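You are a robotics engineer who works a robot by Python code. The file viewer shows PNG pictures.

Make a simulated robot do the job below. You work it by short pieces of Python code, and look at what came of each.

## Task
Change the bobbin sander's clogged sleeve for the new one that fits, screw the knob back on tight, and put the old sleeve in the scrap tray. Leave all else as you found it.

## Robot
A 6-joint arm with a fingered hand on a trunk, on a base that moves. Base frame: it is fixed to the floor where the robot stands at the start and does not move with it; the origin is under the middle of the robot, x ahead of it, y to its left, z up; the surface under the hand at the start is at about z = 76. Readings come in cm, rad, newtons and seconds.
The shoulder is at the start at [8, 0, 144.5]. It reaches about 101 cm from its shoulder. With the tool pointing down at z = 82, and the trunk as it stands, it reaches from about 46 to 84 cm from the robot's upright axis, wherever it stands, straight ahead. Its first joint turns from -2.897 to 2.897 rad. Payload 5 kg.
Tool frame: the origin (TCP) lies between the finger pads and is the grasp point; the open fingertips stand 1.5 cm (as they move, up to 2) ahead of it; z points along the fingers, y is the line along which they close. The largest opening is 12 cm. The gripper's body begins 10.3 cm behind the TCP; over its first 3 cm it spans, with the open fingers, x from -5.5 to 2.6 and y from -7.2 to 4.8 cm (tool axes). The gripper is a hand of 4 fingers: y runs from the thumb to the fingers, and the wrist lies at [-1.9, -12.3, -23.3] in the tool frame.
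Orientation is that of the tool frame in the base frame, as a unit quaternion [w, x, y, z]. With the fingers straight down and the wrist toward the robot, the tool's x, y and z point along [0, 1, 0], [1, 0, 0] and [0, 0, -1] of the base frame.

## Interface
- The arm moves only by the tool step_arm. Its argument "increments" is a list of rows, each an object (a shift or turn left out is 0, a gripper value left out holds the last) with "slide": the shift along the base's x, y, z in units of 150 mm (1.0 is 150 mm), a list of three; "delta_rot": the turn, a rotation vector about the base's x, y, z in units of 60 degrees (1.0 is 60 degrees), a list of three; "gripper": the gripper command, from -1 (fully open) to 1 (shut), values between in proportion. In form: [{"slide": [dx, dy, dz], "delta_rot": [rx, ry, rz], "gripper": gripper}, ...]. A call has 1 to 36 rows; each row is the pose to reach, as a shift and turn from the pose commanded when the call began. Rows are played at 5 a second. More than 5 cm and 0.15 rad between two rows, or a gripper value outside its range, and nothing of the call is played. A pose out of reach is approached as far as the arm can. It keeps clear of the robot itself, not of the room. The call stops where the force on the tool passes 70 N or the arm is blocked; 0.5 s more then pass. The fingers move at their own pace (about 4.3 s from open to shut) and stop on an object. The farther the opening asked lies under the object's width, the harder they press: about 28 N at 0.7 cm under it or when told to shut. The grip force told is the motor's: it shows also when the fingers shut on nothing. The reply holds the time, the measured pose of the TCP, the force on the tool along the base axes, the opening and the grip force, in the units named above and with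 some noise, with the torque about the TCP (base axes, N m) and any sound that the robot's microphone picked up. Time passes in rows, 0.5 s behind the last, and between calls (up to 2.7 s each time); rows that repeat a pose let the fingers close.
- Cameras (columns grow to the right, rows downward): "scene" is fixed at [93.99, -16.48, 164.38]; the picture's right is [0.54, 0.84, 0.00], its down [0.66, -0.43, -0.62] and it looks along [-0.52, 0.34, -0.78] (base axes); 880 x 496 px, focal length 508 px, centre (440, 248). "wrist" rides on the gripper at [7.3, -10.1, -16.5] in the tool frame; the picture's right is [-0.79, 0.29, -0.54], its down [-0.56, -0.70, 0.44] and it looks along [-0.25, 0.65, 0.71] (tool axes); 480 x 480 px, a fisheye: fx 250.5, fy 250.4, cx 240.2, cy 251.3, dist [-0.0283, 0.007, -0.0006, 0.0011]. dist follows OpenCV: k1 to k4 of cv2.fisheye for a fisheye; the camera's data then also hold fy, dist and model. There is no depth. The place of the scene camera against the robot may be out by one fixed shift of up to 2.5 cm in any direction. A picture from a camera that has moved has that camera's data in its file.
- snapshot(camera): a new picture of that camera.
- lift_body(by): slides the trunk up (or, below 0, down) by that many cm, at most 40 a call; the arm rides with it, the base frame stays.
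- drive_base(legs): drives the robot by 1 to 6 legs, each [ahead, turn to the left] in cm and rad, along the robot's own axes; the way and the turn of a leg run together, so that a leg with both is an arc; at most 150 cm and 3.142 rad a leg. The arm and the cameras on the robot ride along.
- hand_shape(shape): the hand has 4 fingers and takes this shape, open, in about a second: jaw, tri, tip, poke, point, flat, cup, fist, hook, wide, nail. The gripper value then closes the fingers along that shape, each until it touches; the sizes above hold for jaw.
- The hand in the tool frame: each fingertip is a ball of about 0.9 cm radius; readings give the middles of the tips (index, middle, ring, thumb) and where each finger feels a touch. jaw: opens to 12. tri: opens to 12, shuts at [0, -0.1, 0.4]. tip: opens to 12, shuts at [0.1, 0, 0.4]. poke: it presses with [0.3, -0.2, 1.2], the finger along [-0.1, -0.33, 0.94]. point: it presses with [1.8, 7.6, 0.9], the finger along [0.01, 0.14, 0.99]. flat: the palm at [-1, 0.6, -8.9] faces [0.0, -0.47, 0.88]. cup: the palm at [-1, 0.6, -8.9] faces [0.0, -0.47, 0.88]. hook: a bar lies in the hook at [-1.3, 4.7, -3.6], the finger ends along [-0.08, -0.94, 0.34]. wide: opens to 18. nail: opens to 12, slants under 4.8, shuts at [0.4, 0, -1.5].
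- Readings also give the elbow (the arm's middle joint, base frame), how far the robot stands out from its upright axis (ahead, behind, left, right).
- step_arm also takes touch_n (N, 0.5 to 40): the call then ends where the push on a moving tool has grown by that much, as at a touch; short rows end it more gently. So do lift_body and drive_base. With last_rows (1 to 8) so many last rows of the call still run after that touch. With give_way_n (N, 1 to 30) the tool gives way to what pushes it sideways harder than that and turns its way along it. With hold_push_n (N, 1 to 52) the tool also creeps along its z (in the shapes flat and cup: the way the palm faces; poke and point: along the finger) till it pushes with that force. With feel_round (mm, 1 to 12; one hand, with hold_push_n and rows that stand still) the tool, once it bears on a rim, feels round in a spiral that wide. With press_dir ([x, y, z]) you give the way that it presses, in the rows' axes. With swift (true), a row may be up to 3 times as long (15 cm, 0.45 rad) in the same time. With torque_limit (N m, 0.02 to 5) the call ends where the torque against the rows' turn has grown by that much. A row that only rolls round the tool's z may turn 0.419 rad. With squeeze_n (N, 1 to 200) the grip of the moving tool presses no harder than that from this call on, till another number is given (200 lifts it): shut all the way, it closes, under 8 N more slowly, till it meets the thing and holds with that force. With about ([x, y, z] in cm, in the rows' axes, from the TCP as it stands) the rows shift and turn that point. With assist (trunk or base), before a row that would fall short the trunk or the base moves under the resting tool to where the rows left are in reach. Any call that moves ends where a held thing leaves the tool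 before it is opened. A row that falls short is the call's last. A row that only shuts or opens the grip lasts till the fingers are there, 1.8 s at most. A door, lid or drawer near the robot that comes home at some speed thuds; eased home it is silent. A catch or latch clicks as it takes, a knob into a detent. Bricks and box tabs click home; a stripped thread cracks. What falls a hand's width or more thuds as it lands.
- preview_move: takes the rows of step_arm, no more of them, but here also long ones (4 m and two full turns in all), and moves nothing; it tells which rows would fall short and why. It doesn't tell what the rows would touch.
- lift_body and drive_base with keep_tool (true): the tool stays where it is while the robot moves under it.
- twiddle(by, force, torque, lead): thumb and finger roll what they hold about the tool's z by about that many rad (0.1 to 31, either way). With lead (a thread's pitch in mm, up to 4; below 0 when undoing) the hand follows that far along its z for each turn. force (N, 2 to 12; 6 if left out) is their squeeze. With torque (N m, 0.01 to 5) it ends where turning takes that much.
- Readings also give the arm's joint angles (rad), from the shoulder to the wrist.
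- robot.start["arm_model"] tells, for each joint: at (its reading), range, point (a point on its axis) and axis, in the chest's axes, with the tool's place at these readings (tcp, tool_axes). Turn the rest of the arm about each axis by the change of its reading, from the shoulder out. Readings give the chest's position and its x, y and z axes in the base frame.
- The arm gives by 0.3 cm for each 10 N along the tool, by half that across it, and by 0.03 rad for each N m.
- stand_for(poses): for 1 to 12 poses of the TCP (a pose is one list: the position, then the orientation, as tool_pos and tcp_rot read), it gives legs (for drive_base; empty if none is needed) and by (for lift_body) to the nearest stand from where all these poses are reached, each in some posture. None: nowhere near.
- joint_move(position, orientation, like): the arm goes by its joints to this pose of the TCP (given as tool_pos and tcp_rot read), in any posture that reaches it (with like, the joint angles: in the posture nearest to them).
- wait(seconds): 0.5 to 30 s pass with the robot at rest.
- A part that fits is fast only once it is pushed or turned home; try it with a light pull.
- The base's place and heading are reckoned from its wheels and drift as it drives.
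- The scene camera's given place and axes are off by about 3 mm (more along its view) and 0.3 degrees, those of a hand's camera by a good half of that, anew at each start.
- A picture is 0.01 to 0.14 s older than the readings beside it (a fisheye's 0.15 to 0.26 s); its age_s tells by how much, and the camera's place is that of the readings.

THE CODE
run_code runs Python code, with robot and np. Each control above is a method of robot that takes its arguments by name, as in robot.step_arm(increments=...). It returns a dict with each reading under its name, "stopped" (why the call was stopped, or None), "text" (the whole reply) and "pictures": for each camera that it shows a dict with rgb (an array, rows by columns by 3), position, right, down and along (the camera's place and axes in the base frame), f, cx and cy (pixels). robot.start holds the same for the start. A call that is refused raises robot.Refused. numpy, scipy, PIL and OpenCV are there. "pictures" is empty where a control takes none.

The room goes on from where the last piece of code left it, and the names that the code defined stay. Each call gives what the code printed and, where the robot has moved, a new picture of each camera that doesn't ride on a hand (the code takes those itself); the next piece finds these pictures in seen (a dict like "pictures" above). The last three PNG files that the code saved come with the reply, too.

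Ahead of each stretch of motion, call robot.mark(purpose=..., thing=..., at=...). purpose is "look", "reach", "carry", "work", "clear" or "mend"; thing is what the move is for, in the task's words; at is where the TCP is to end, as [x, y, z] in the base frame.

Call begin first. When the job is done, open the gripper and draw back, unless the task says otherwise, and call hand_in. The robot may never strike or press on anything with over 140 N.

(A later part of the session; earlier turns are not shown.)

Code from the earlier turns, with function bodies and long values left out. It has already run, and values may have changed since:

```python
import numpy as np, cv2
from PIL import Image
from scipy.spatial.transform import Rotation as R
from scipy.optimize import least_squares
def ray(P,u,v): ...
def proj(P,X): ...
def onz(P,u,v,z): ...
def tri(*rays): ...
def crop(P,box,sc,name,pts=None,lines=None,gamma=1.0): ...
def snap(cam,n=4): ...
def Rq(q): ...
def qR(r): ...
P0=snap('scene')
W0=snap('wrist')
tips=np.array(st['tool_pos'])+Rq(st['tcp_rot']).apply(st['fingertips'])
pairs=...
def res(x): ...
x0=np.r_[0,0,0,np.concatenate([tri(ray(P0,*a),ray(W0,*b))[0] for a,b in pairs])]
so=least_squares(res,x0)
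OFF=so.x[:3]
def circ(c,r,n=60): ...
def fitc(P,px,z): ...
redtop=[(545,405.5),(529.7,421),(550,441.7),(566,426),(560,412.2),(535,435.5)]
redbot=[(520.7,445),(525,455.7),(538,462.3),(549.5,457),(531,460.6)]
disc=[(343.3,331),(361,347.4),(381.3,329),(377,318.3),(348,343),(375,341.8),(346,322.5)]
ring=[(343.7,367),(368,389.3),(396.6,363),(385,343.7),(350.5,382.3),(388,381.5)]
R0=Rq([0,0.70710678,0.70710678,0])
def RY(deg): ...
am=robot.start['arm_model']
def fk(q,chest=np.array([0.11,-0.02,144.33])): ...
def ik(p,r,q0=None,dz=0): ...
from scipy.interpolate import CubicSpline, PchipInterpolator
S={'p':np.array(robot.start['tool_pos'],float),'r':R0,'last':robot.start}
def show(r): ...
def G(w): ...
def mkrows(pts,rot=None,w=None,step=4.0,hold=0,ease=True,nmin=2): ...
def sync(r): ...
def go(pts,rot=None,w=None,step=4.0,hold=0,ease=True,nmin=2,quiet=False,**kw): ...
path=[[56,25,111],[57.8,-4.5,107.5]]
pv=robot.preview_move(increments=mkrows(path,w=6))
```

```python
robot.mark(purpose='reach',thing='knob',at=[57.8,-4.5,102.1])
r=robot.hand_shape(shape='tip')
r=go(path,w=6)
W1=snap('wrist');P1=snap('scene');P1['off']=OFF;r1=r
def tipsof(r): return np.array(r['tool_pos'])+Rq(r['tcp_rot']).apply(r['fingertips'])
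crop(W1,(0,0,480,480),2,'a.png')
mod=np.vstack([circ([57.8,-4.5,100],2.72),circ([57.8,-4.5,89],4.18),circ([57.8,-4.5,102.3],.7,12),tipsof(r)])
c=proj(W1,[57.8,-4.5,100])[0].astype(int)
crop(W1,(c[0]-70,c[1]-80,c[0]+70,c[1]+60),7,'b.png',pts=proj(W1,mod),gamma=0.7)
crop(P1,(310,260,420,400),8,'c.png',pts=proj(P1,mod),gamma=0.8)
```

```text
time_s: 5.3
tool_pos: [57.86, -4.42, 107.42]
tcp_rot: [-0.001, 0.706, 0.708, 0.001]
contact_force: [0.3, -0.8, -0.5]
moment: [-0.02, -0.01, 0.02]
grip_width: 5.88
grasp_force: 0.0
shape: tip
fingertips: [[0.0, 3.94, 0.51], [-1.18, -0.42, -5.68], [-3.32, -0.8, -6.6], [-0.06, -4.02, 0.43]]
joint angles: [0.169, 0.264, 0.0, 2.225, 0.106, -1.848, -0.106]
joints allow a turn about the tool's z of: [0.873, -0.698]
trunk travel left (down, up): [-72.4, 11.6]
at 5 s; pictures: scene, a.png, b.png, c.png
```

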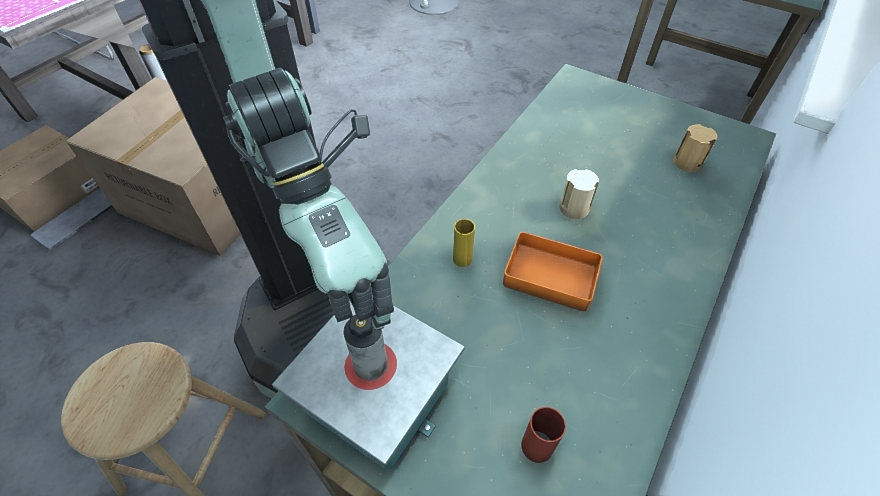

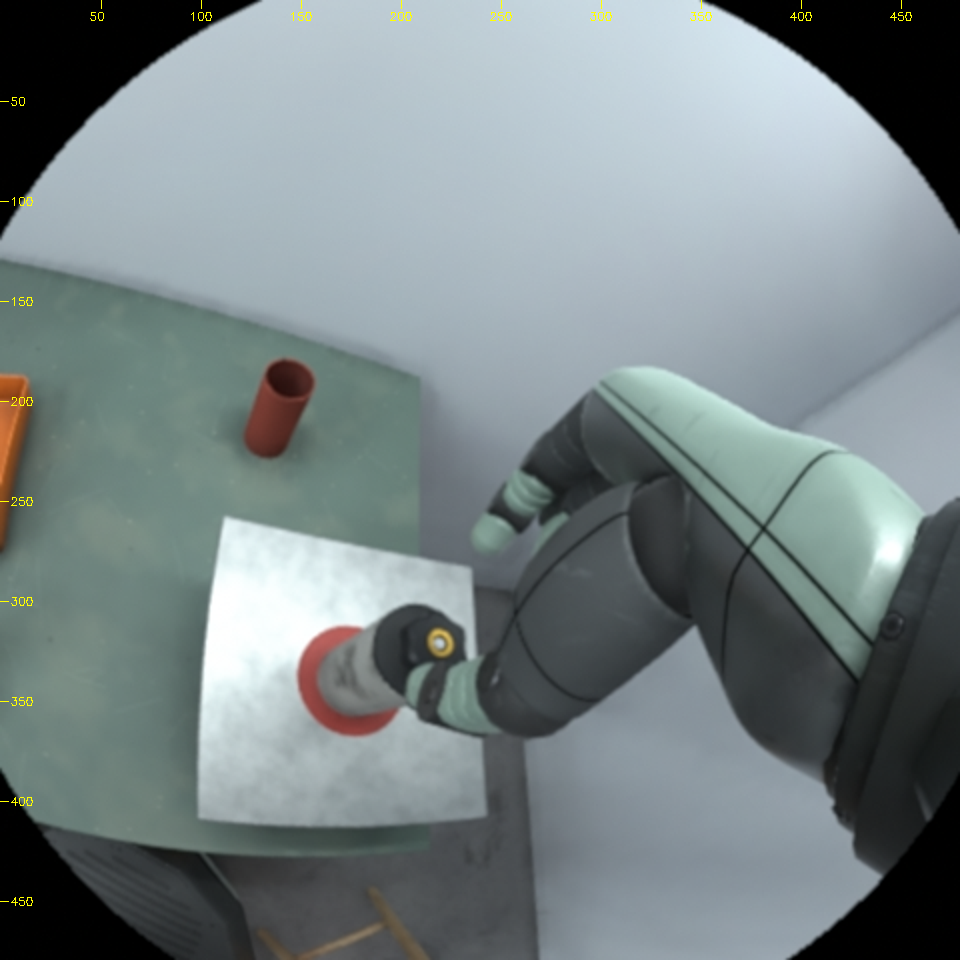

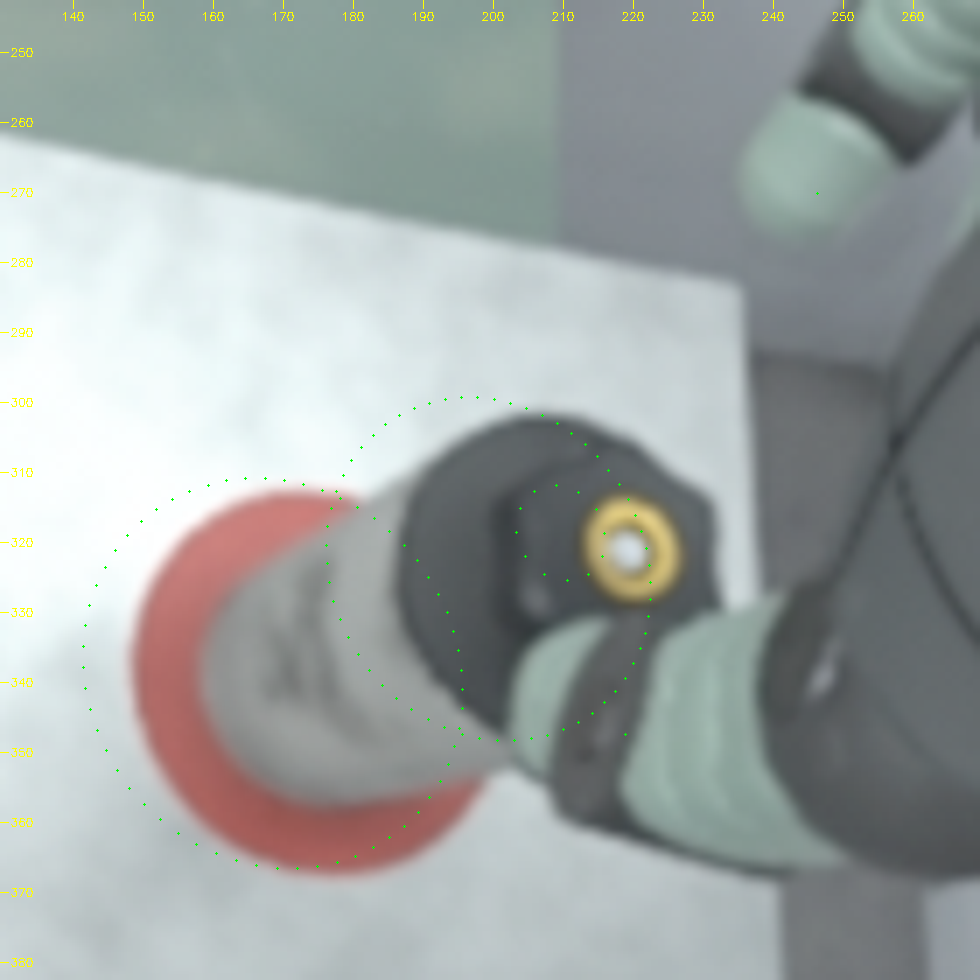

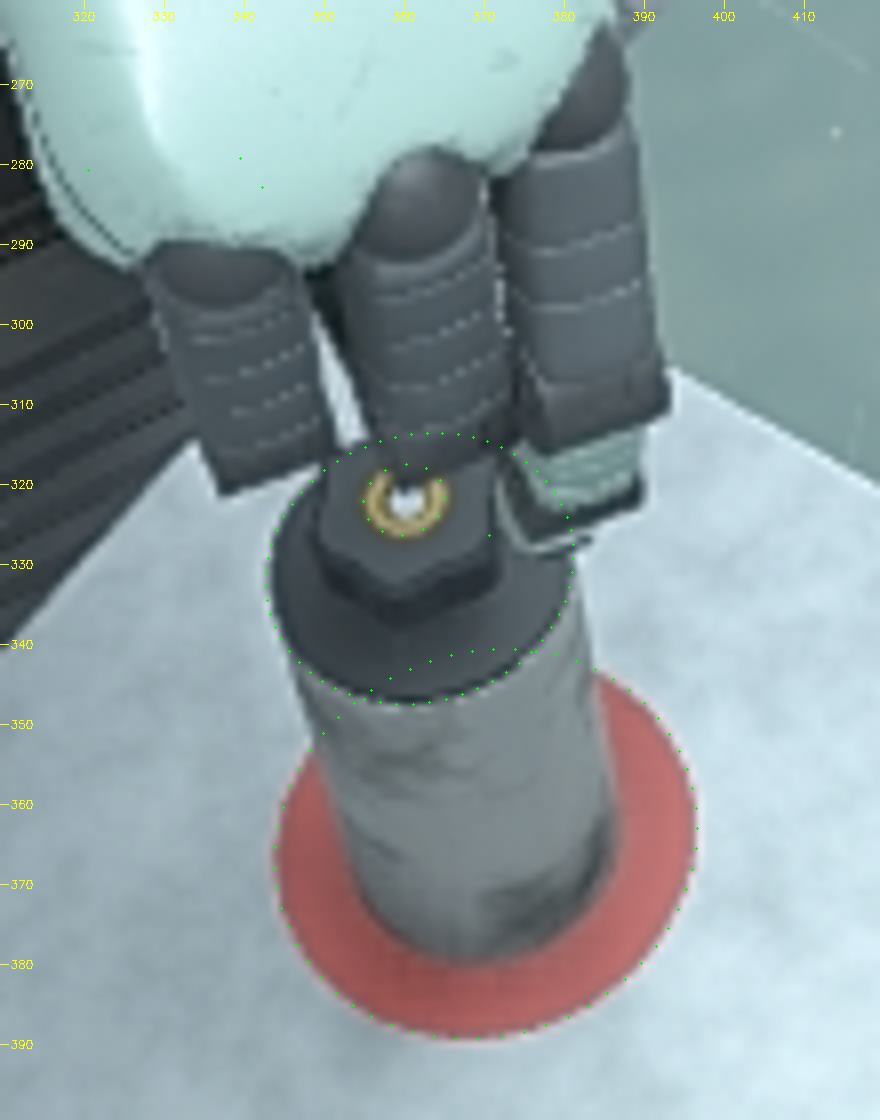

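```python
def mosaic(items,name,h=12,sc=12,cols=4,gamma=0.8):
    T=[]
    for P,(u,v) in items:
        b=(int(round(u))-h,int(round(v))-h,int(round(u))+h,int(round(v))+h)
        a=(255*(P['rgb']/255.)**gamma).astype(np.uint8)
        a=np.array(Image.fromarray(a).crop(b).resize((2*h*sc,2*h*sc),Image.BICUBIC))
        x,y=int((u+.5-b[0])*sc),int((v+.5-b[1])*sc)
        cv2.drawMarker(a,(x,y),(255,0,0),cv2.MARKER_CROSS,2*sc,1);cv2.putText(a,'%.1f,%.1f'%(u,v),(4,14),0,0.45,(255,255,0),1)
        T.append(a)
    while len(T)%cols:T.append(0*T[0])
    Image.fromarray(np.vstack([np.hstack(T[i:i+cols]) for i in range(0,len(T),cols)])).save(name)
obs={'knob':{'P':(360.3,322.2),'W0':(384.6,388),'W1':(219.4,321.2)},
'c1':{'P':(463.8,346.3),'W0':(319.8,363.2),'W1':(111.5,257.7)},
'c2':{'P':(359.6,286.2),'W0':(326,437),'W1':(98.5,408.3)},
'c3':{'P':(271.8,384),'W1':(243.2,406.8)},
'c4':{'P':(384.7,463.6),'W1':(235.6,283.2)},
'red':{'P':(547.7,423.5),'W1':(144.3,188.5)},
'yel':{'P':(464,226.2),'W0':(247.7,431.5)},
'bolt':{'P':(427,427),'W0':(312,367)},
't1':{'P':(600.5,254.5),'W0':(174,323.3)},
't2':{'P':(590.5,299.5),'W0':(218.5,318.8),'W1':(12.5,187.5)},
'wh':{'P':(582.5,179.5),'W0':(114.2,366.5)}}
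cams={'P':P0,'W0':W0,'W1':W1}
mosaic([(cams[c],uv) for k in ('c1','c2','c3','c4','red','t2') for c,uv in obs[k].items()],'a.png',h=14,sc=10)
```

```text
at 5 s; pictures: a.png
```

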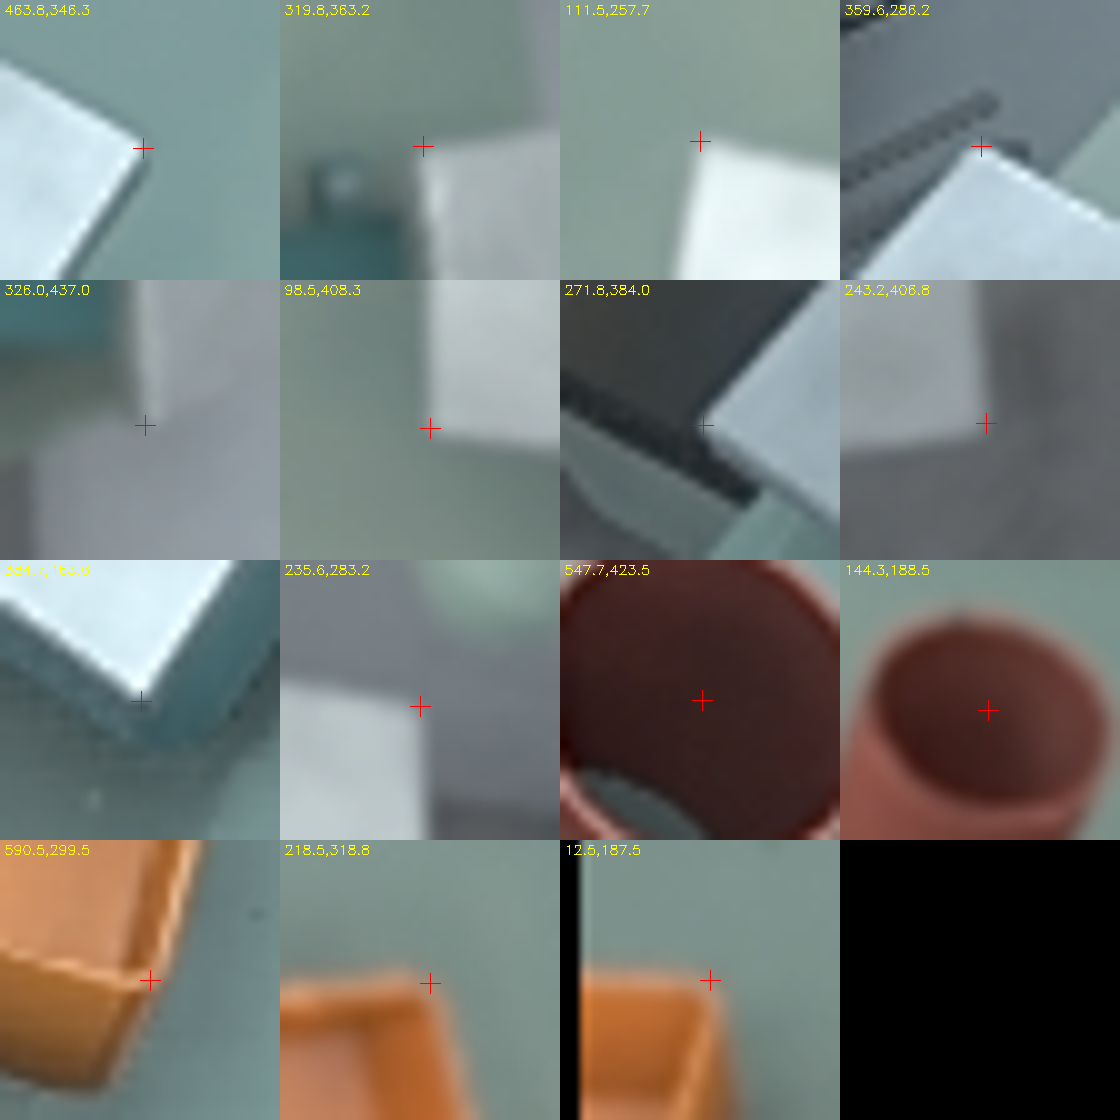

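```python
obs['c1']['W0']=(320.5,363.2);obs['c2']['W0']=(326.8,437);obs['c2']['P']=(359.2,286.0);obs['c3']['W1']=(243.4,407.3);obs['c4']['W1']=(235.9,282.9)
def corr(C,sh,rv,local):
    M=np.array([C['right'],C['down'],C['along']]).T
    U,_,Vt=np.linalg.svd(M);M=U@Vt
    M2=M@R.from_rotvec(rv).as_matrix()
    D=dict(C);D['off']=M@sh if local else sh
    D['right'],D['down'],D['along']=M2.T
    return D
circs=[('P','ring',ring),('P','disc',disc),('P','bot',[(353.5,370),(369,380),(386.8,364),(382,374.5),(360,377.7)]),
 ('W1','ring',[(148.3,337),(172,312.3),(177,367.6),(155.3,320),(157.5,359),(195,359.5)]),
 ('W1','disc',[(186,325),(207,301.3),(191,309.5),(192,340),(200,346.5)]),
 ('W1','bot',[(158,338),(177,358.2),(164,352),(162,326)]),
 ('W0','ring',[(338,394),(346,380.3),(345.5,406.8)])]
def bundle(verbose=True):
    keys=list(obs);wk=[c for c in cams if c!='P']
    def getc(x):
        C={'P':corr(cams['P'],x[0:3],x[3:6],False)}
        for j,c in enumerate(wk): 
            e=x[17+3*len(keys)+6*j:][:6]
            C[c]=corr(cams[c],x[6:9]+e[:3],x[9:12]+e[3:],True)
        return C
    def res(x):
        C=getc(x);X={k:x[17+3*i:20+3*i] for i,k in enumerate(keys)};r=[]
        for k in keys:
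            for c,uv in obs[k].items(): r+=list((proj(C[c],X[k])[0]-uv)/(0.3 if k=='knob' else 0.9 if k[0]=='t' else 0.5))
        zp,zd,rr,rd,rb=x[12:17]
        r+=[(X[k][2]-zp)/0.03 for k in('c1','c2','c3','c4')]
        for c,n,px in circs:
            z,ra={'ring':(zp,rr),'disc':(zd,rd),'bot':(zp,rb)}[n]
            r+=[(np.linalg.norm(onz(C[c],u,v,z)[:2]-X['knob'][:2])-ra)/(0.25 if c=='W0' else 0.08) for u,v in px]
        r+=list((proj(C['P'],tips[3])[0]-(607.8,51.3))/2)+list((proj(C['P'],tips[2])[0]-(656.5,99))/2)
        r+=list(x[:3]/1.5)+list(x[3:6]/0.0052)+list(x[6:9]/[0.18,0.18,0.3])+list(x[9:12]/0.0035)
        r+=list((x[17+3*len(keys):].reshape(-1,6)/[.03,.03,.03,.001,.001,.001]).ravel())
        return np.array(r)
    x0=np.r_[np.zeros(12),89,100,4.2,2.7,2.7,np.concatenate([tri(*[ray(cams[c],*uv) for c,uv in obs[k].items()])[0] for k in keys]),np.zeros(6*len(wk))]
    s=least_squares(res,x0);x=s.x;sd=np.sqrt(np.diag(np.linalg.inv(s.jac.T@s.jac)))
    if verbose:
        print('cost',s.cost,len(s.fun)-len(x),'scene',x[:3],np.degrees(x[3:6]),'wrist',x[6:9],np.degrees(x[9:12]),'zp,zd,rr,rd,rb',x[12:17])
        for i,k in enumerate(keys):print(k,x[17+3*i:20+3*i],sd[17+3*i:20+3*i])
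    return x,getc(x)
XB,CB=bundle()
```

```text
cost 10.36487006297584 58 scene [0.33 0.38 0.48] [-0.02  0.15 -0.2 ] wrist [ 0.    0.07 -0.01] [-0.22  0.18 -0.21] zp,zd,rr,rd,rb [88.8  99.99  4.21  2.74  2.74]
knob [ 58.04  -5.76 102.19] [0.19 0.18 0.22]
c1 [63.52  8.79 88.8 ] [0.2  0.19 0.26]
c2 [43.52 -0.22 88.8 ] [0.2  0.19 0.26]
c3 [ 52.65 -20.36  88.8 ] [0.21 0.22 0.26]
c4 [ 72.75 -11.24  88.81] [0.23 0.2  0.26]
red [80.51 12.98 86.53] [0.22 0.21 0.29]
yel [40.55 24.74 86.67] [0.21 0.19 0.24]
bolt [67.78 -1.28 76.15] [0.23 0.21 0.34]
t1 [58.11 47.88 80.27] [0.25 0.25 0.34]
t2 [65.19 38.28 80.23] [0.23 0.24 0.3 ]
wh [42.33 55.68 85.12] [0.21 0.2  0.28]
at 5 s; pictures: none, as the robot has not moved
```

```python
K=np.array([58.04,-5.76,102.19])
def SC(n=4):
    P=snap('scene',n);return corr(P,XB[0:3],XB[3:6],False)
def WC(n=4):
    P=snap('wrist',n);D=corr(P,XB[6:9],XB[9:12],True);D['raw']=P;return D
def ortho(C,c,z,half,name,sc=100,gamma=0.6):
    n=int(2*half*sc);g=(np.arange(n)+.5)/sc-half
    X,Y=np.meshgrid(c[0]+g,c[1]-g)
    uv=proj(C,np.c_[X.ravel(),Y.ravel(),np.full(X.size,z)]).astype(np.float32).reshape(n,n,2)
    a=cv2.remap((255*(C['rgb']/255.)**gamma).astype(np.uint8),uv[...,0],uv[...,1],cv2.INTER_CUBIC)
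    cv2.drawMarker(a,(n//2,n//2),(255,0,0),cv2.MARKER_CROSS,20,1)
    if name: Image.fromarray(a).save(name)
    return a
a=ortho(CB['P'],K,102.19,3.2,None,90);b=ortho(CB['W1'],K,102.19,3.2,None,90)
a=np.hstack([a,b]).astype(float);a=np.clip((a-50)*2.2,0,255).astype(np.uint8)
Image.fromarray(a).save('a.png')
for uv in [(362,311.5),(371.5,316),(370,328),(359,333.8),(349.5,328),(350.8,316.3)]:
    d=onz(CB['P'],*uv,102.1)-K;print(np.hypot(*d[:2]),np.degrees(np.arctan2(d[1],d[0])))
for z in (102.2,102,101.5,101,100.5): print(z,proj(CB['P'],[K[0]+1.7*np.cos(-0.62),K[1]+1.7*np.sin(-0.62),z]))
```

```text
1.8141871788811275 145.47713773336733
1.8250051829892668 93.30712039727203
1.6642169641825646 26.1911857422403
1.7723244553799458 -33.451388703734104
1.6768750751754335 -91.76900589289572
1.7803911793910092 -157.70381908678857
102.2 [[358.53 332.97]]
102 [[358.7  333.67]]
101.5 [[359.14 335.42]]
101 [[359.57 337.14]]
100.5 [[359.99 338.85]]
at 5 s; pictures: a.png
```

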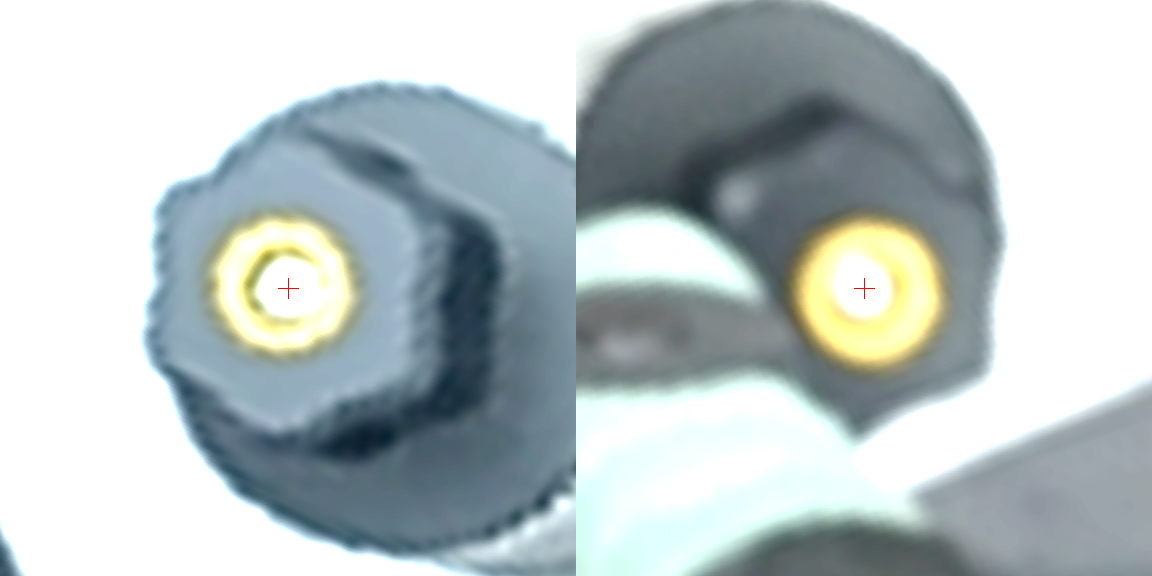

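```python
r=go([[58.04,-5.76,104.5],[58.04,-5.76,102.0]],w=4.2,step=1.5,touch_n=5)
W2=WC();P2=SC()
mod=np.vstack([circ([K[0],K[1],100],2.74),circ([K[0],K[1],88.8],4.21),circ(K,.8,16),tipsof(r)])
c=proj(W2,K)[0].astype(int)
crop(W2,(c[0]-90,c[1]-70,c[0]+50,c[1]+70),7,'b.png',pts=proj(W2,mod),gamma=0.7)
crop(P2,(310,280,420,400),8,'c.png',pts=proj(P2,mod),gamma=0.8)
```

```text
time_s: 8.3
tool_pos: [58.05, -5.78, 102.01]
tcp_rot: [0.0, 0.707, 0.707, 0.0]
contact_force: [0.3, 1.1, -0.2]
moment: [-0.02, 0.03, -0.02]
grip_width: 3.94
grasp_force: 0.1
shape: tip
fingertips: [[-0.07, 3.05, 0.48], [-1.11, -0.35, -5.5], [-3.33, -0.8, -6.51], [0.0, -3.12, 0.28]]
joint angles: [0.199, 0.175, 0.0, 2.143, 0.12, -1.681, -0.147]
joints allow a turn about the tool's z of: [1.222, -1.047]
trunk travel left (down, up): [-72.4, 11.6]
at 8 s; pictures: scene, b.png, c.png
```

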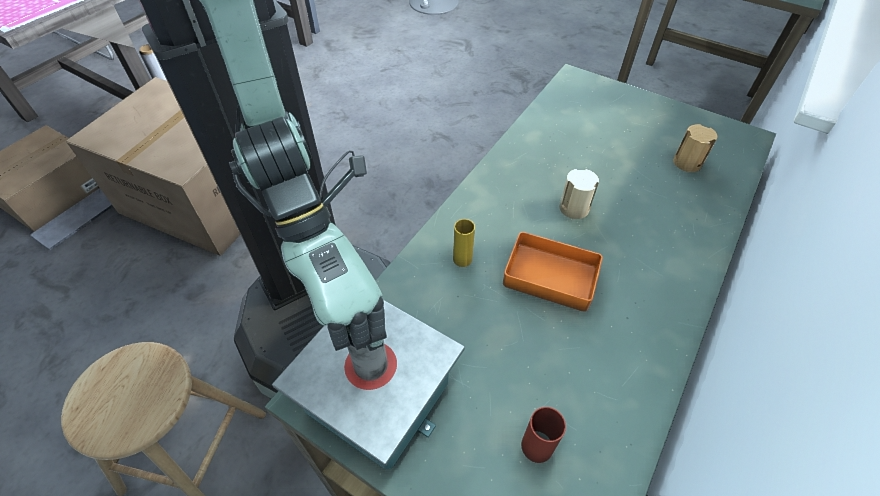

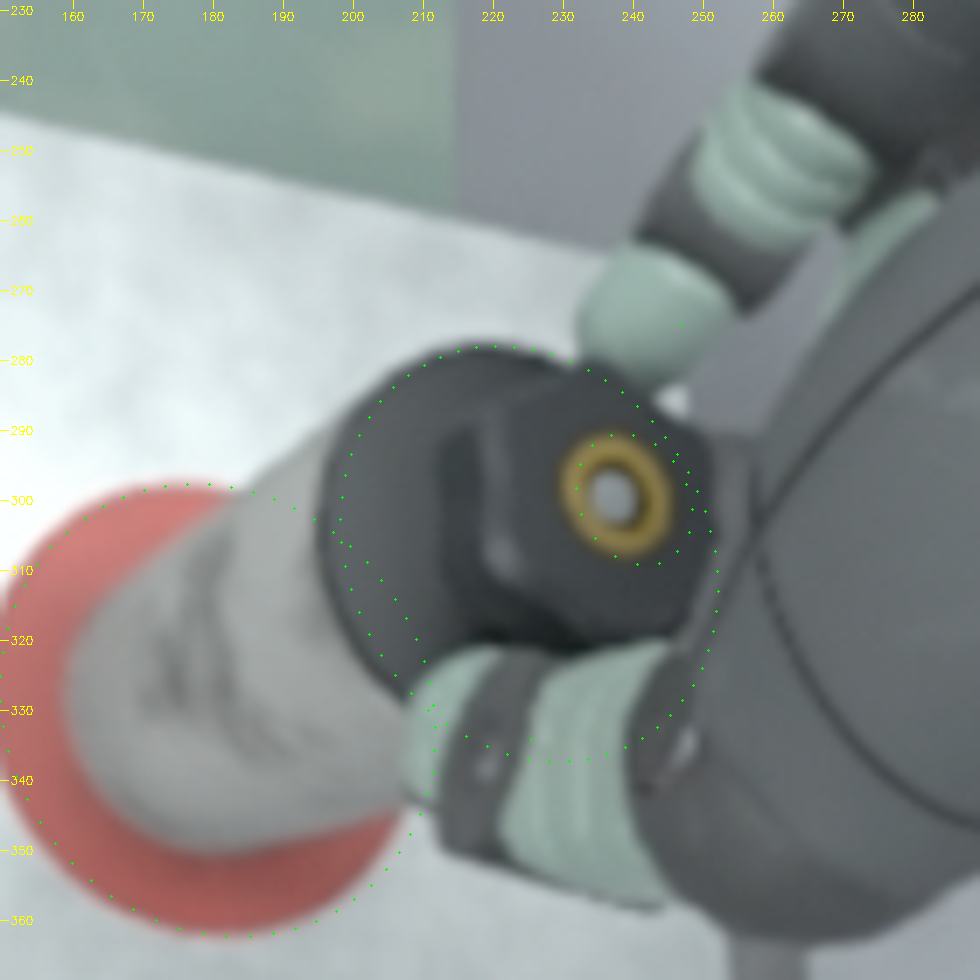

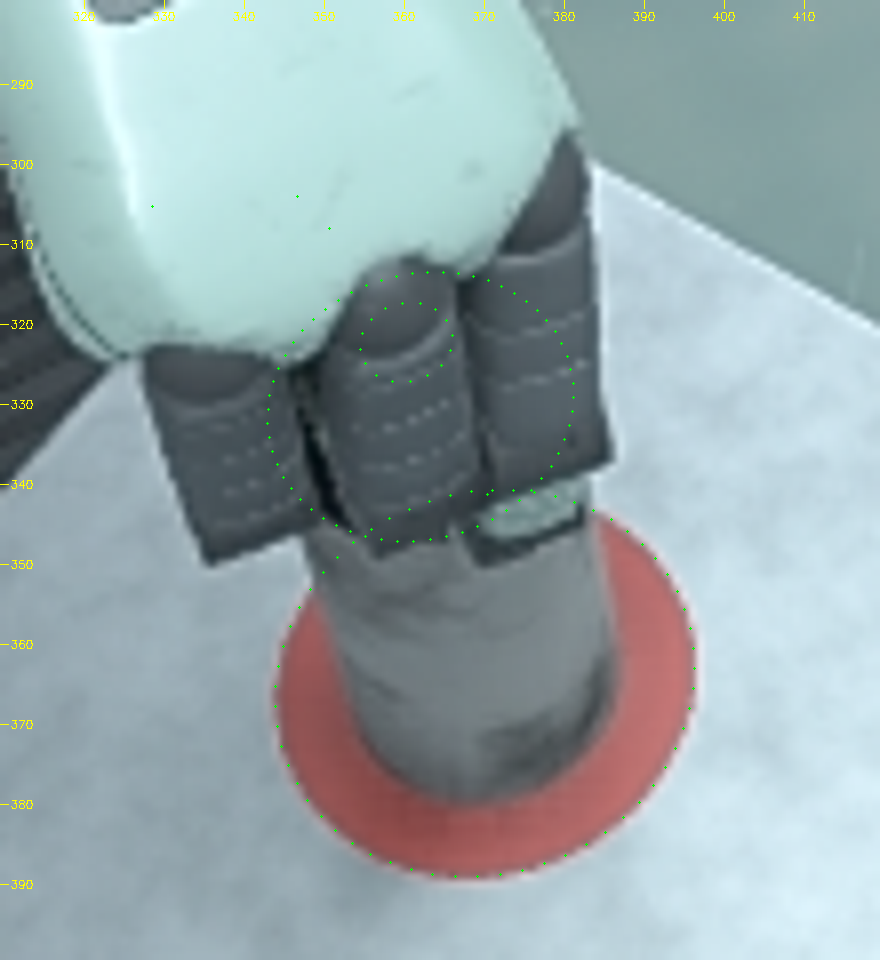

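```python
cams['W2']=W2['raw']
obs['knob']['W2']=(237.7,299.2);obs['knob']['W1']=(219.8,320.8);obs['knob']['P']=(360.2,321.9)
circs+=[('W2','disc',[(195.3,303),(220,277.6),(201.3,286.5),(199,319),(206,328)]),('W2','ring',[(175,297.5),(182,362),(157,305),(201.5,355),(158,351.5)]),('W2','bot',[(158.6,328),(182,351.3),(165,344),(162.8,314.5)])]
CX={'c1':[63.52,8.79,88.8],'c2':[43.52,-0.22,88.8],'c3':[52.65,-20.36,88.8],'c4':[72.75,-11.24,88.8],'red':[80.51,12.98,86.53]}
mosaic([(W2,proj(W2,CX[k])[0]) for k in CX],'a.png',h=14,sc=10)
XB,CB=bundle()
```

```text
cost 21.635603466208345 74 scene [0.28 0.51 0.41] [-0.03  0.15 -0.21] wrist [ 0.01  0.1  -0.01] [-0.18  0.15 -0.13] zp,zd,rr,rd,rb [88.76 99.93  4.21  2.74  2.77]
knob [ 58.    -5.63 102.2 ] [0.19 0.18 0.21]
c1 [63.5   8.91 88.76] [0.2  0.19 0.25]
c2 [43.49 -0.1  88.76] [0.2  0.18 0.25]
c3 [ 52.62 -20.21  88.76] [0.21 0.21 0.25]
c4 [ 72.71 -11.11  88.76] [0.22 0.2  0.25]
red [80.48 13.11 86.51] [0.22 0.2  0.29]
yel [40.56 24.83 86.67] [0.21 0.19 0.24]
bolt [67.76 -1.15 76.14] [0.23 0.2  0.33]
t1 [58.11 47.94 80.31] [0.24 0.24 0.34]
t2 [65.16 38.37 80.29] [0.22 0.24 0.3 ]
wh [42.34 55.73 85.14] [0.21 0.19 0.28]
at 8 s; pictures: a.png
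```

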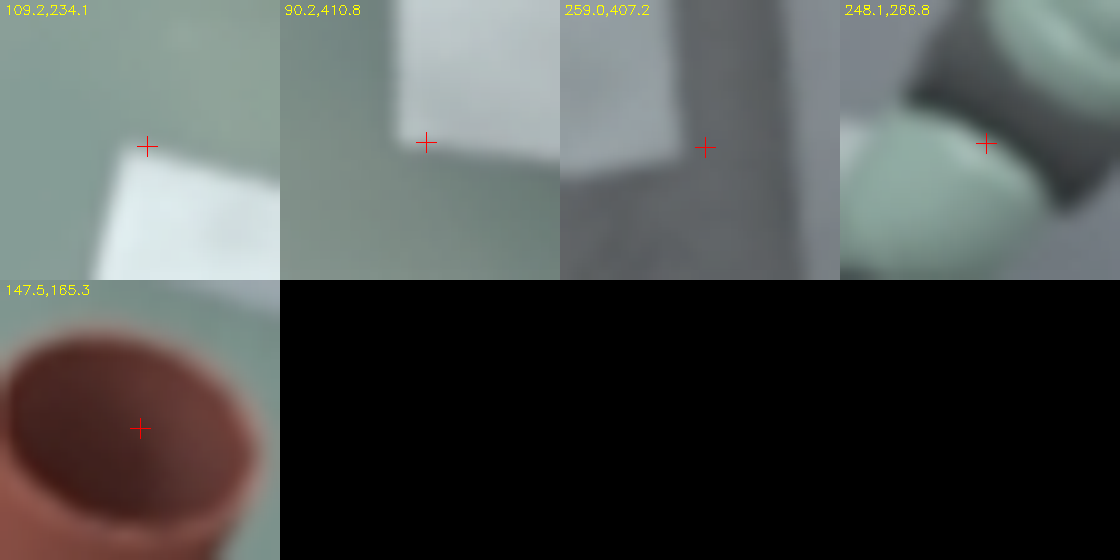

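```python
L=[robot.snapshot(camera='wrist') for i in range(4)]
print(L[0]['text'])
for l in L:
    C=l['pictures']['wrist']
    print(C['position'],np.array(C['along'])*100,np.array(C['right'])*100,l.get('tool_pos'),l.get('tcp_rot'))
for C,rr in ((W0,robot.start),(W1,r1),(W2['raw'],r)):
    Rr=Rq(rr['tcp_rot']).inv()
    print(Rr.apply(C['position']-rr['tool_pos']),100*Rr.apply(C['right']),100*Rr.apply(C['down']),100*Rr.apply(C['along']))
```

```text
taken
[ 47.85   1.63 118.25] [ 65.16 -25.17 -71.56] [ 28.96 -78.93  54.14] None None
[ 47.85   1.63 118.25] [ 65.16 -25.17 -71.56] [ 28.96 -78.93  54.14] None None
[ 47.85   1.63 118.25] [ 65.16 -25.17 -71.56] [ 28.96 -78.93  54.14] None None
[ 47.85   1.63 118.25] [ 65.16 -25.17 -71.56] [ 28.96 -78.93  54.14] None None
[  7.31 -10.14 -16.34] [-78.97  28.86 -54.12] [-55.93 -70.09  44.25] [-25.16  65.23  71.5 ]
[  7.34 -10.19 -16.53] [-78.86  28.71 -54.39] [-56.02 -70.03  44.25] [-25.38  65.36  71.3 ]
[  7.41 -10.2  -16.24] [-78.93  28.96 -54.14] [-56.   -70.11  44.14] [-25.17  65.16  71.56]
at 8 s; pictures: none, as the robot has not moved
```

```python
obs['c1']['W2']=(106.9,233.9);obs['c2']['W2']=(87.3,411.1);obs['c3']['W2']=(256.6,408.3);obs['red']['W2']=(145.8,165.2)
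XB,CB=bundle()
robot.mark(purpose='work',thing='knob',at=[58.04,-5.76,102.6])
r=robot.twiddle(by=-6.28,force=8,torque=0.7,lead=-1.5);show(r);sync(r)
W3=WC()
crop(W3,(150,230,290,370),7,'b.png',gamma=0.7)
```

```text
cost 24.98632818463967 82 scene [0.19 0.51 0.33] [ 0.01  0.18 -0.15] wrist [0.01 0.09 0.  ] [-0.21  0.18 -0.14] zp,zd,rr,rd,rb [ 88.85 100.02   4.2    2.73   2.75]
knob [ 57.96  -5.61 102.28] [0.19 0.18 0.21]
c1 [63.43  8.92 88.85] [0.19 0.18 0.24]
c2 [43.44 -0.06 88.85] [0.19 0.18 0.24]
c3 [ 52.51 -20.14  88.84] [0.2  0.21 0.24]
c4 [ 72.62 -11.08  88.85] [0.22 0.2  0.24]
red [80.39 13.09 86.57] [0.22 0.2  0.26]
yel [40.55 24.84 86.75] [0.21 0.19 0.23]
bolt [67.68 -1.14 76.26] [0.22 0.2  0.32]
t1 [58.08 47.9  80.38] [0.24 0.24 0.34]
t2 [65.13 38.33 80.35] [0.22 0.24 0.29]
wh [42.34 55.69 85.22] [0.21 0.19 0.27]
time_s: 72.5
tool_pos: [57.88, -5.63, 102.25]
tcp_rot: [0.005, 0.715, 0.7, 0.001]
contact_force: [0.0, 0.4, 0.9]
mean force: [-0.26, 0.08, -0.15]
moment: [-0.01, -0.02, 0.03]
grip_width: 3.93
grasp_force: 0.1
shape: tip
fingertips: [[0.13, 3.01, 0.51], [-1.0, -0.42, -5.78], [-3.31, -0.81, -6.53], [-0.02, -3.08, 0.37]]
joint angles: [0.19, 0.169, 0.0, 2.159, 0.101, -1.681, -0.124]
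trunk travel left (down, up): [-72.4, 11.6]
fingers rolled: -6.283
strokes: 7
at 73 s; pictures: scene, b.png
```

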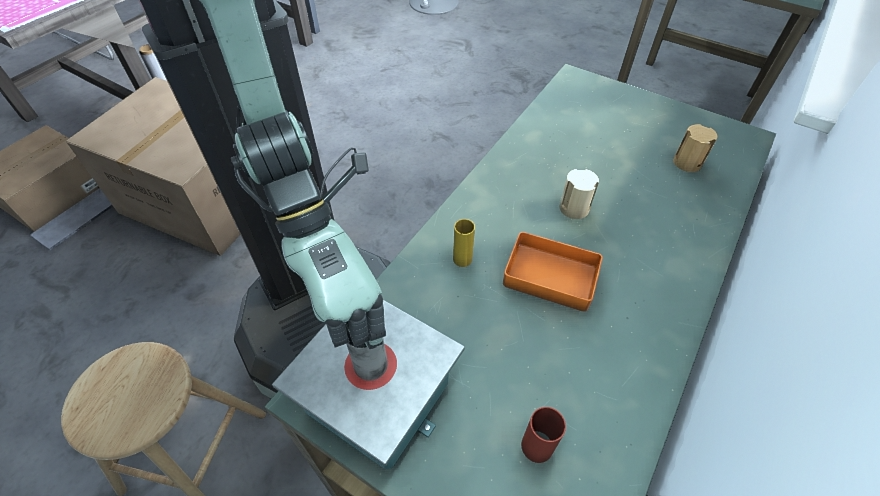

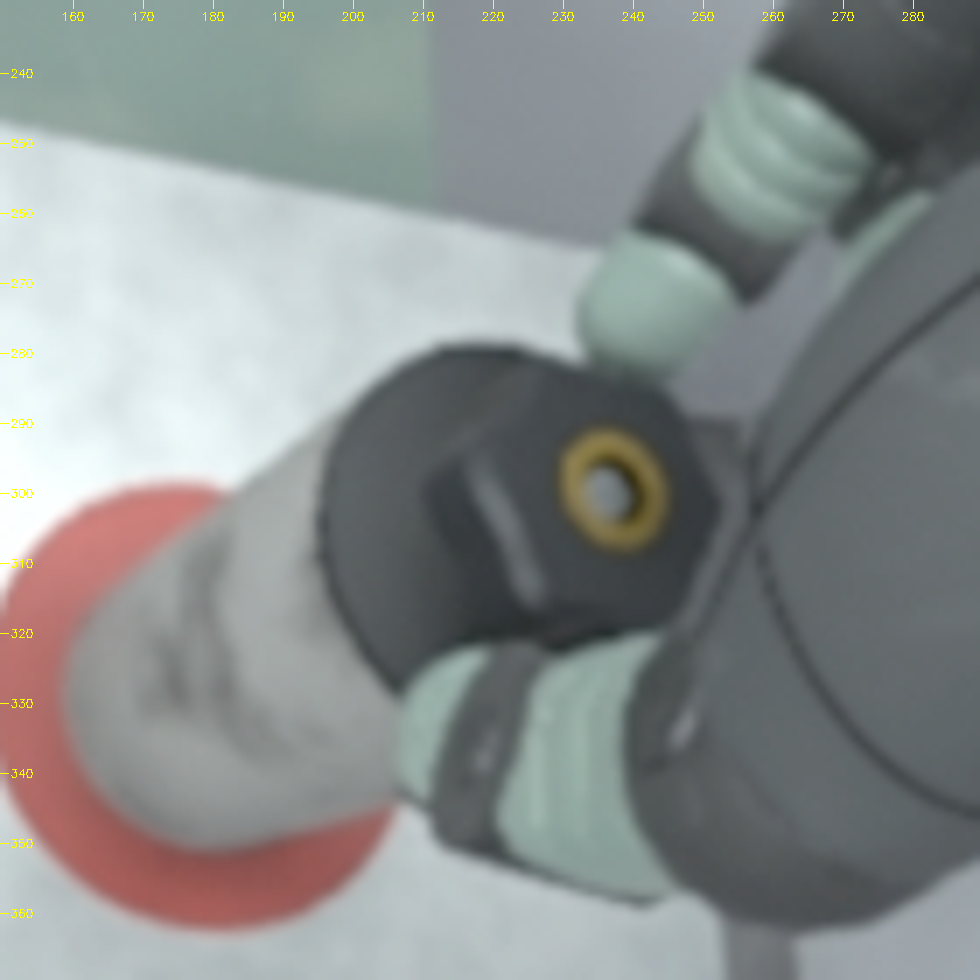

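```python
r=robot.twiddle(by=-19,force=7,lead=-1.5);show(r);sync(r)
W4=WC()
crop(W4,(150,230,290,370),7,'b.png',gamma=0.7)
```

```text
time_s: 136.6
tool_pos: [57.92, -5.55, 102.33]
tcp_rot: [0.012, 0.429, 0.903, -0.003]
contact_force: [-0.5, 0.2, -0.4]
mean force: [-0.28, 0.26, -0.08]
moment: [0.01, -0.01, 0.06]
grip_width: 3.38
grasp_force: 0.0
shape: tip
fingertips: [[0.01, 2.73, 0.58], [-1.24, -0.4, -5.53], [-3.29, -0.92, -6.6], [0.02, -2.98, 0.39]]
joint angles: [0.337, 0.288, 0.0, 1.99, 0.553, -1.84, -0.757]
trunk travel left (down, up): [-72.4, 11.6]
fingers rolled: -6.981
strokes: 7
at 137 s; pictures: scene, b.png
```

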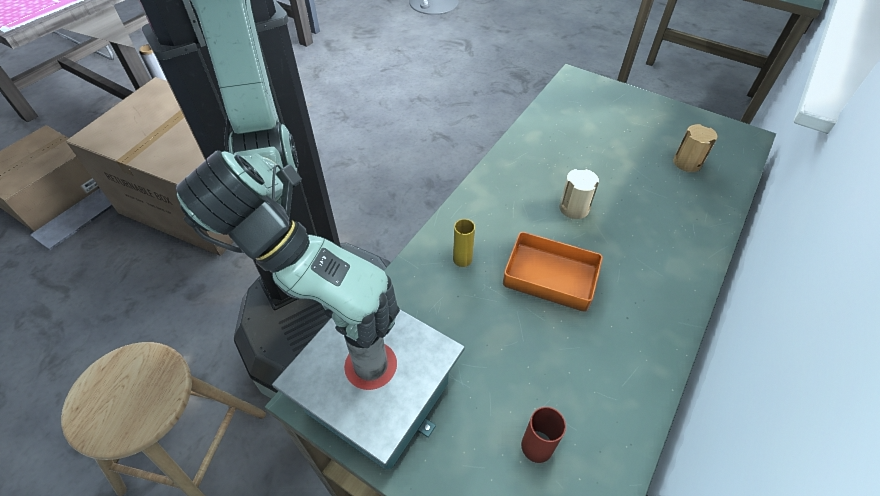

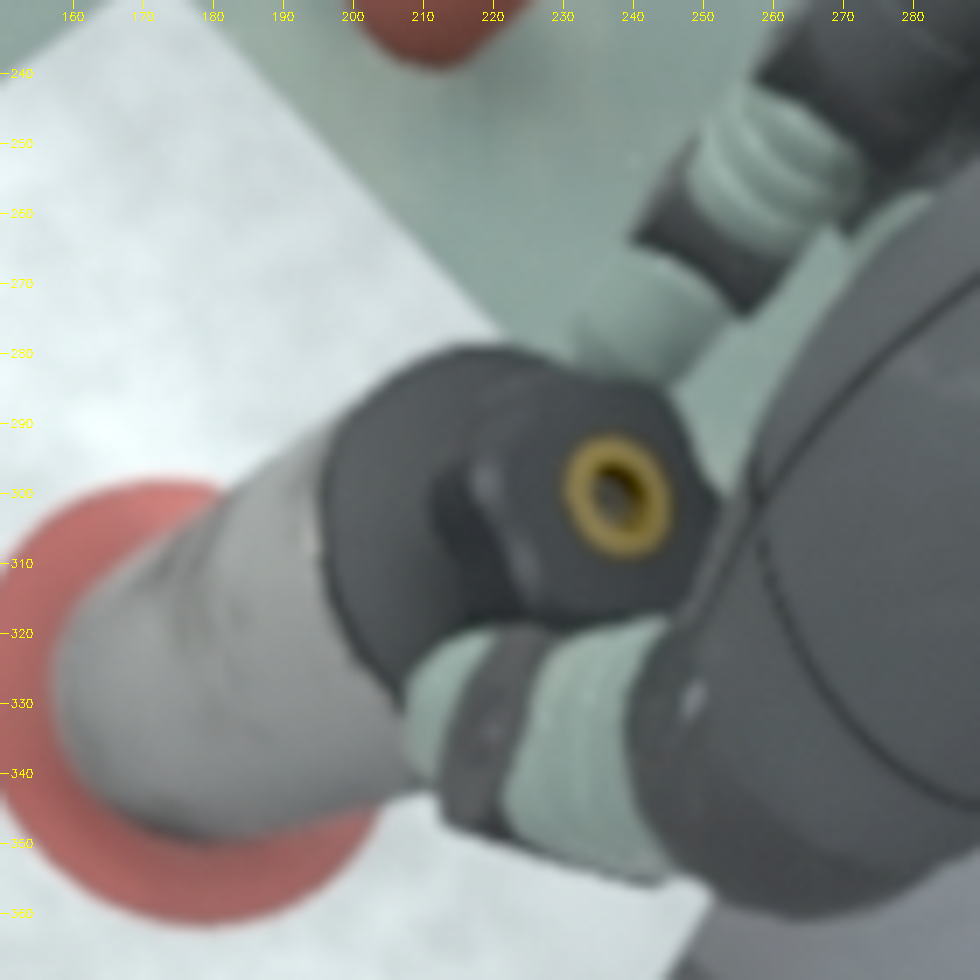

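```python
print(r['stopped'],[k for k in r])
r=robot.twiddle(by=-19,force=7,lead=-1.5);show(r);sync(r);print(r['stopped'])
W5=WC()
crop(W5,(150,230,290,370),7,'b.png',gamma=0.7)
```

```text
None ['stopped', 'text', 'time_s', 'tool_pos', 'tcp_rot', 'contact_force', 'mean force', 'moment', 'grip_width', 'grasp_force', 'shape', 'fingertips', 'joint angles', 'elbow', 'trunk travel left (down, up)', 'robot x, y, heading', 'stands out', 'chest position', 'chest axes', 'fingers rolled', 'strokes', 'pictures']
time_s: 198.3
tool_pos: [57.81, -5.48, 102.48]
tcp_rot: [0.015, 0.427, 0.904, 0.006]
contact_force: [0.4, 0.5, 0.7]
mean force: [-0.29, 0.13, 0.11]
moment: [0.01, 0.02, -0.01]
grip_width: 3.73
grasp_force: 0.0
shape: tip
fingertips: [[0.01, 2.73, 0.58], [-1.18, -0.52, -5.72], [-3.25, -0.94, -6.74], [0.02, -2.98, 0.39]]
joint angles: [0.347, 0.281, 0.0, 1.997, 0.574, -1.829, -0.766]
trunk travel left (down, up): [-72.4, 11.6]
fingers rolled: -6.283
strokes: 6
None
at 198 s; pictures: scene, b.png
```

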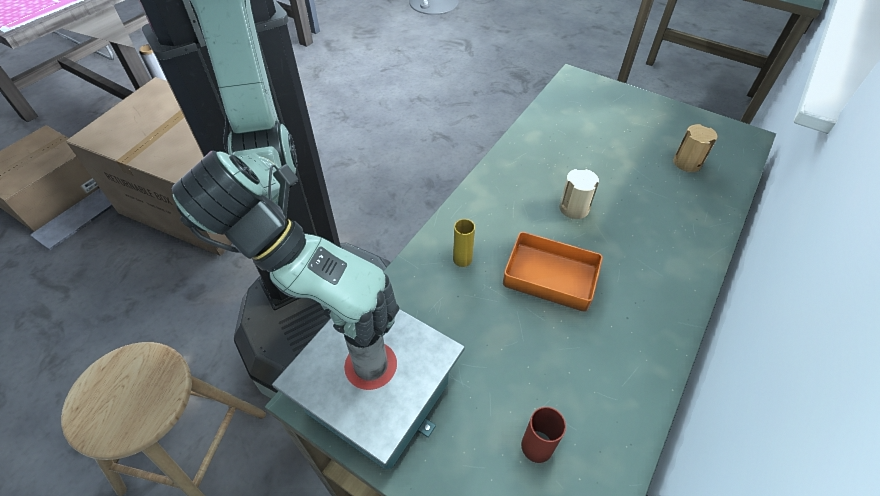

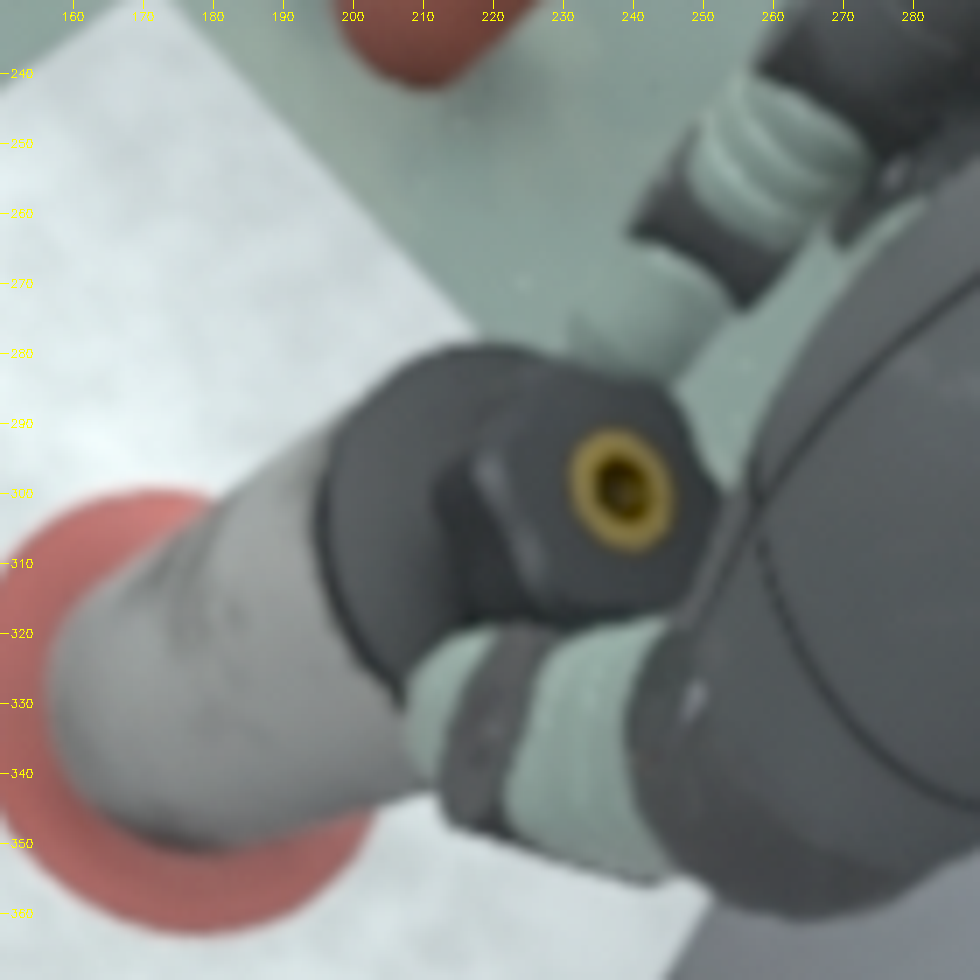

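```python
r=robot.twiddle(by=-19,force=7,lead=-1.5);show(r);sync(r);print(r['stopped'])
W6=WC()
crop(W6,(150,230,290,370),7,'b.png',gamma=0.7)
```

```text
time_s: 260.9
tool_pos: [57.91, -5.51, 102.76]
tcp_rot: [0.018, 0.421, 0.907, 0.007]
contact_force: [-0.2, 1.1, 0.4]
mean force: [-0.04, 0.25, -0.15]
moment: [-0.01, -0.03, 0.01]
grip_width: 3.61
grasp_force: 0.2
shape: tip
fingertips: [[-0.09, 2.82, 0.53], [-1.18, -0.52, -5.72], [-3.29, -0.78, -6.66], [0.02, -2.98, 0.39]]
joint angles: [0.351, 0.284, 0.0, 1.995, 0.581, -1.834, -0.775]
trunk travel left (down, up): [-72.4, 11.6]
fingers rolled: -6.283
strokes: 6
None
at 261 s; pictures: scene, b.png
```

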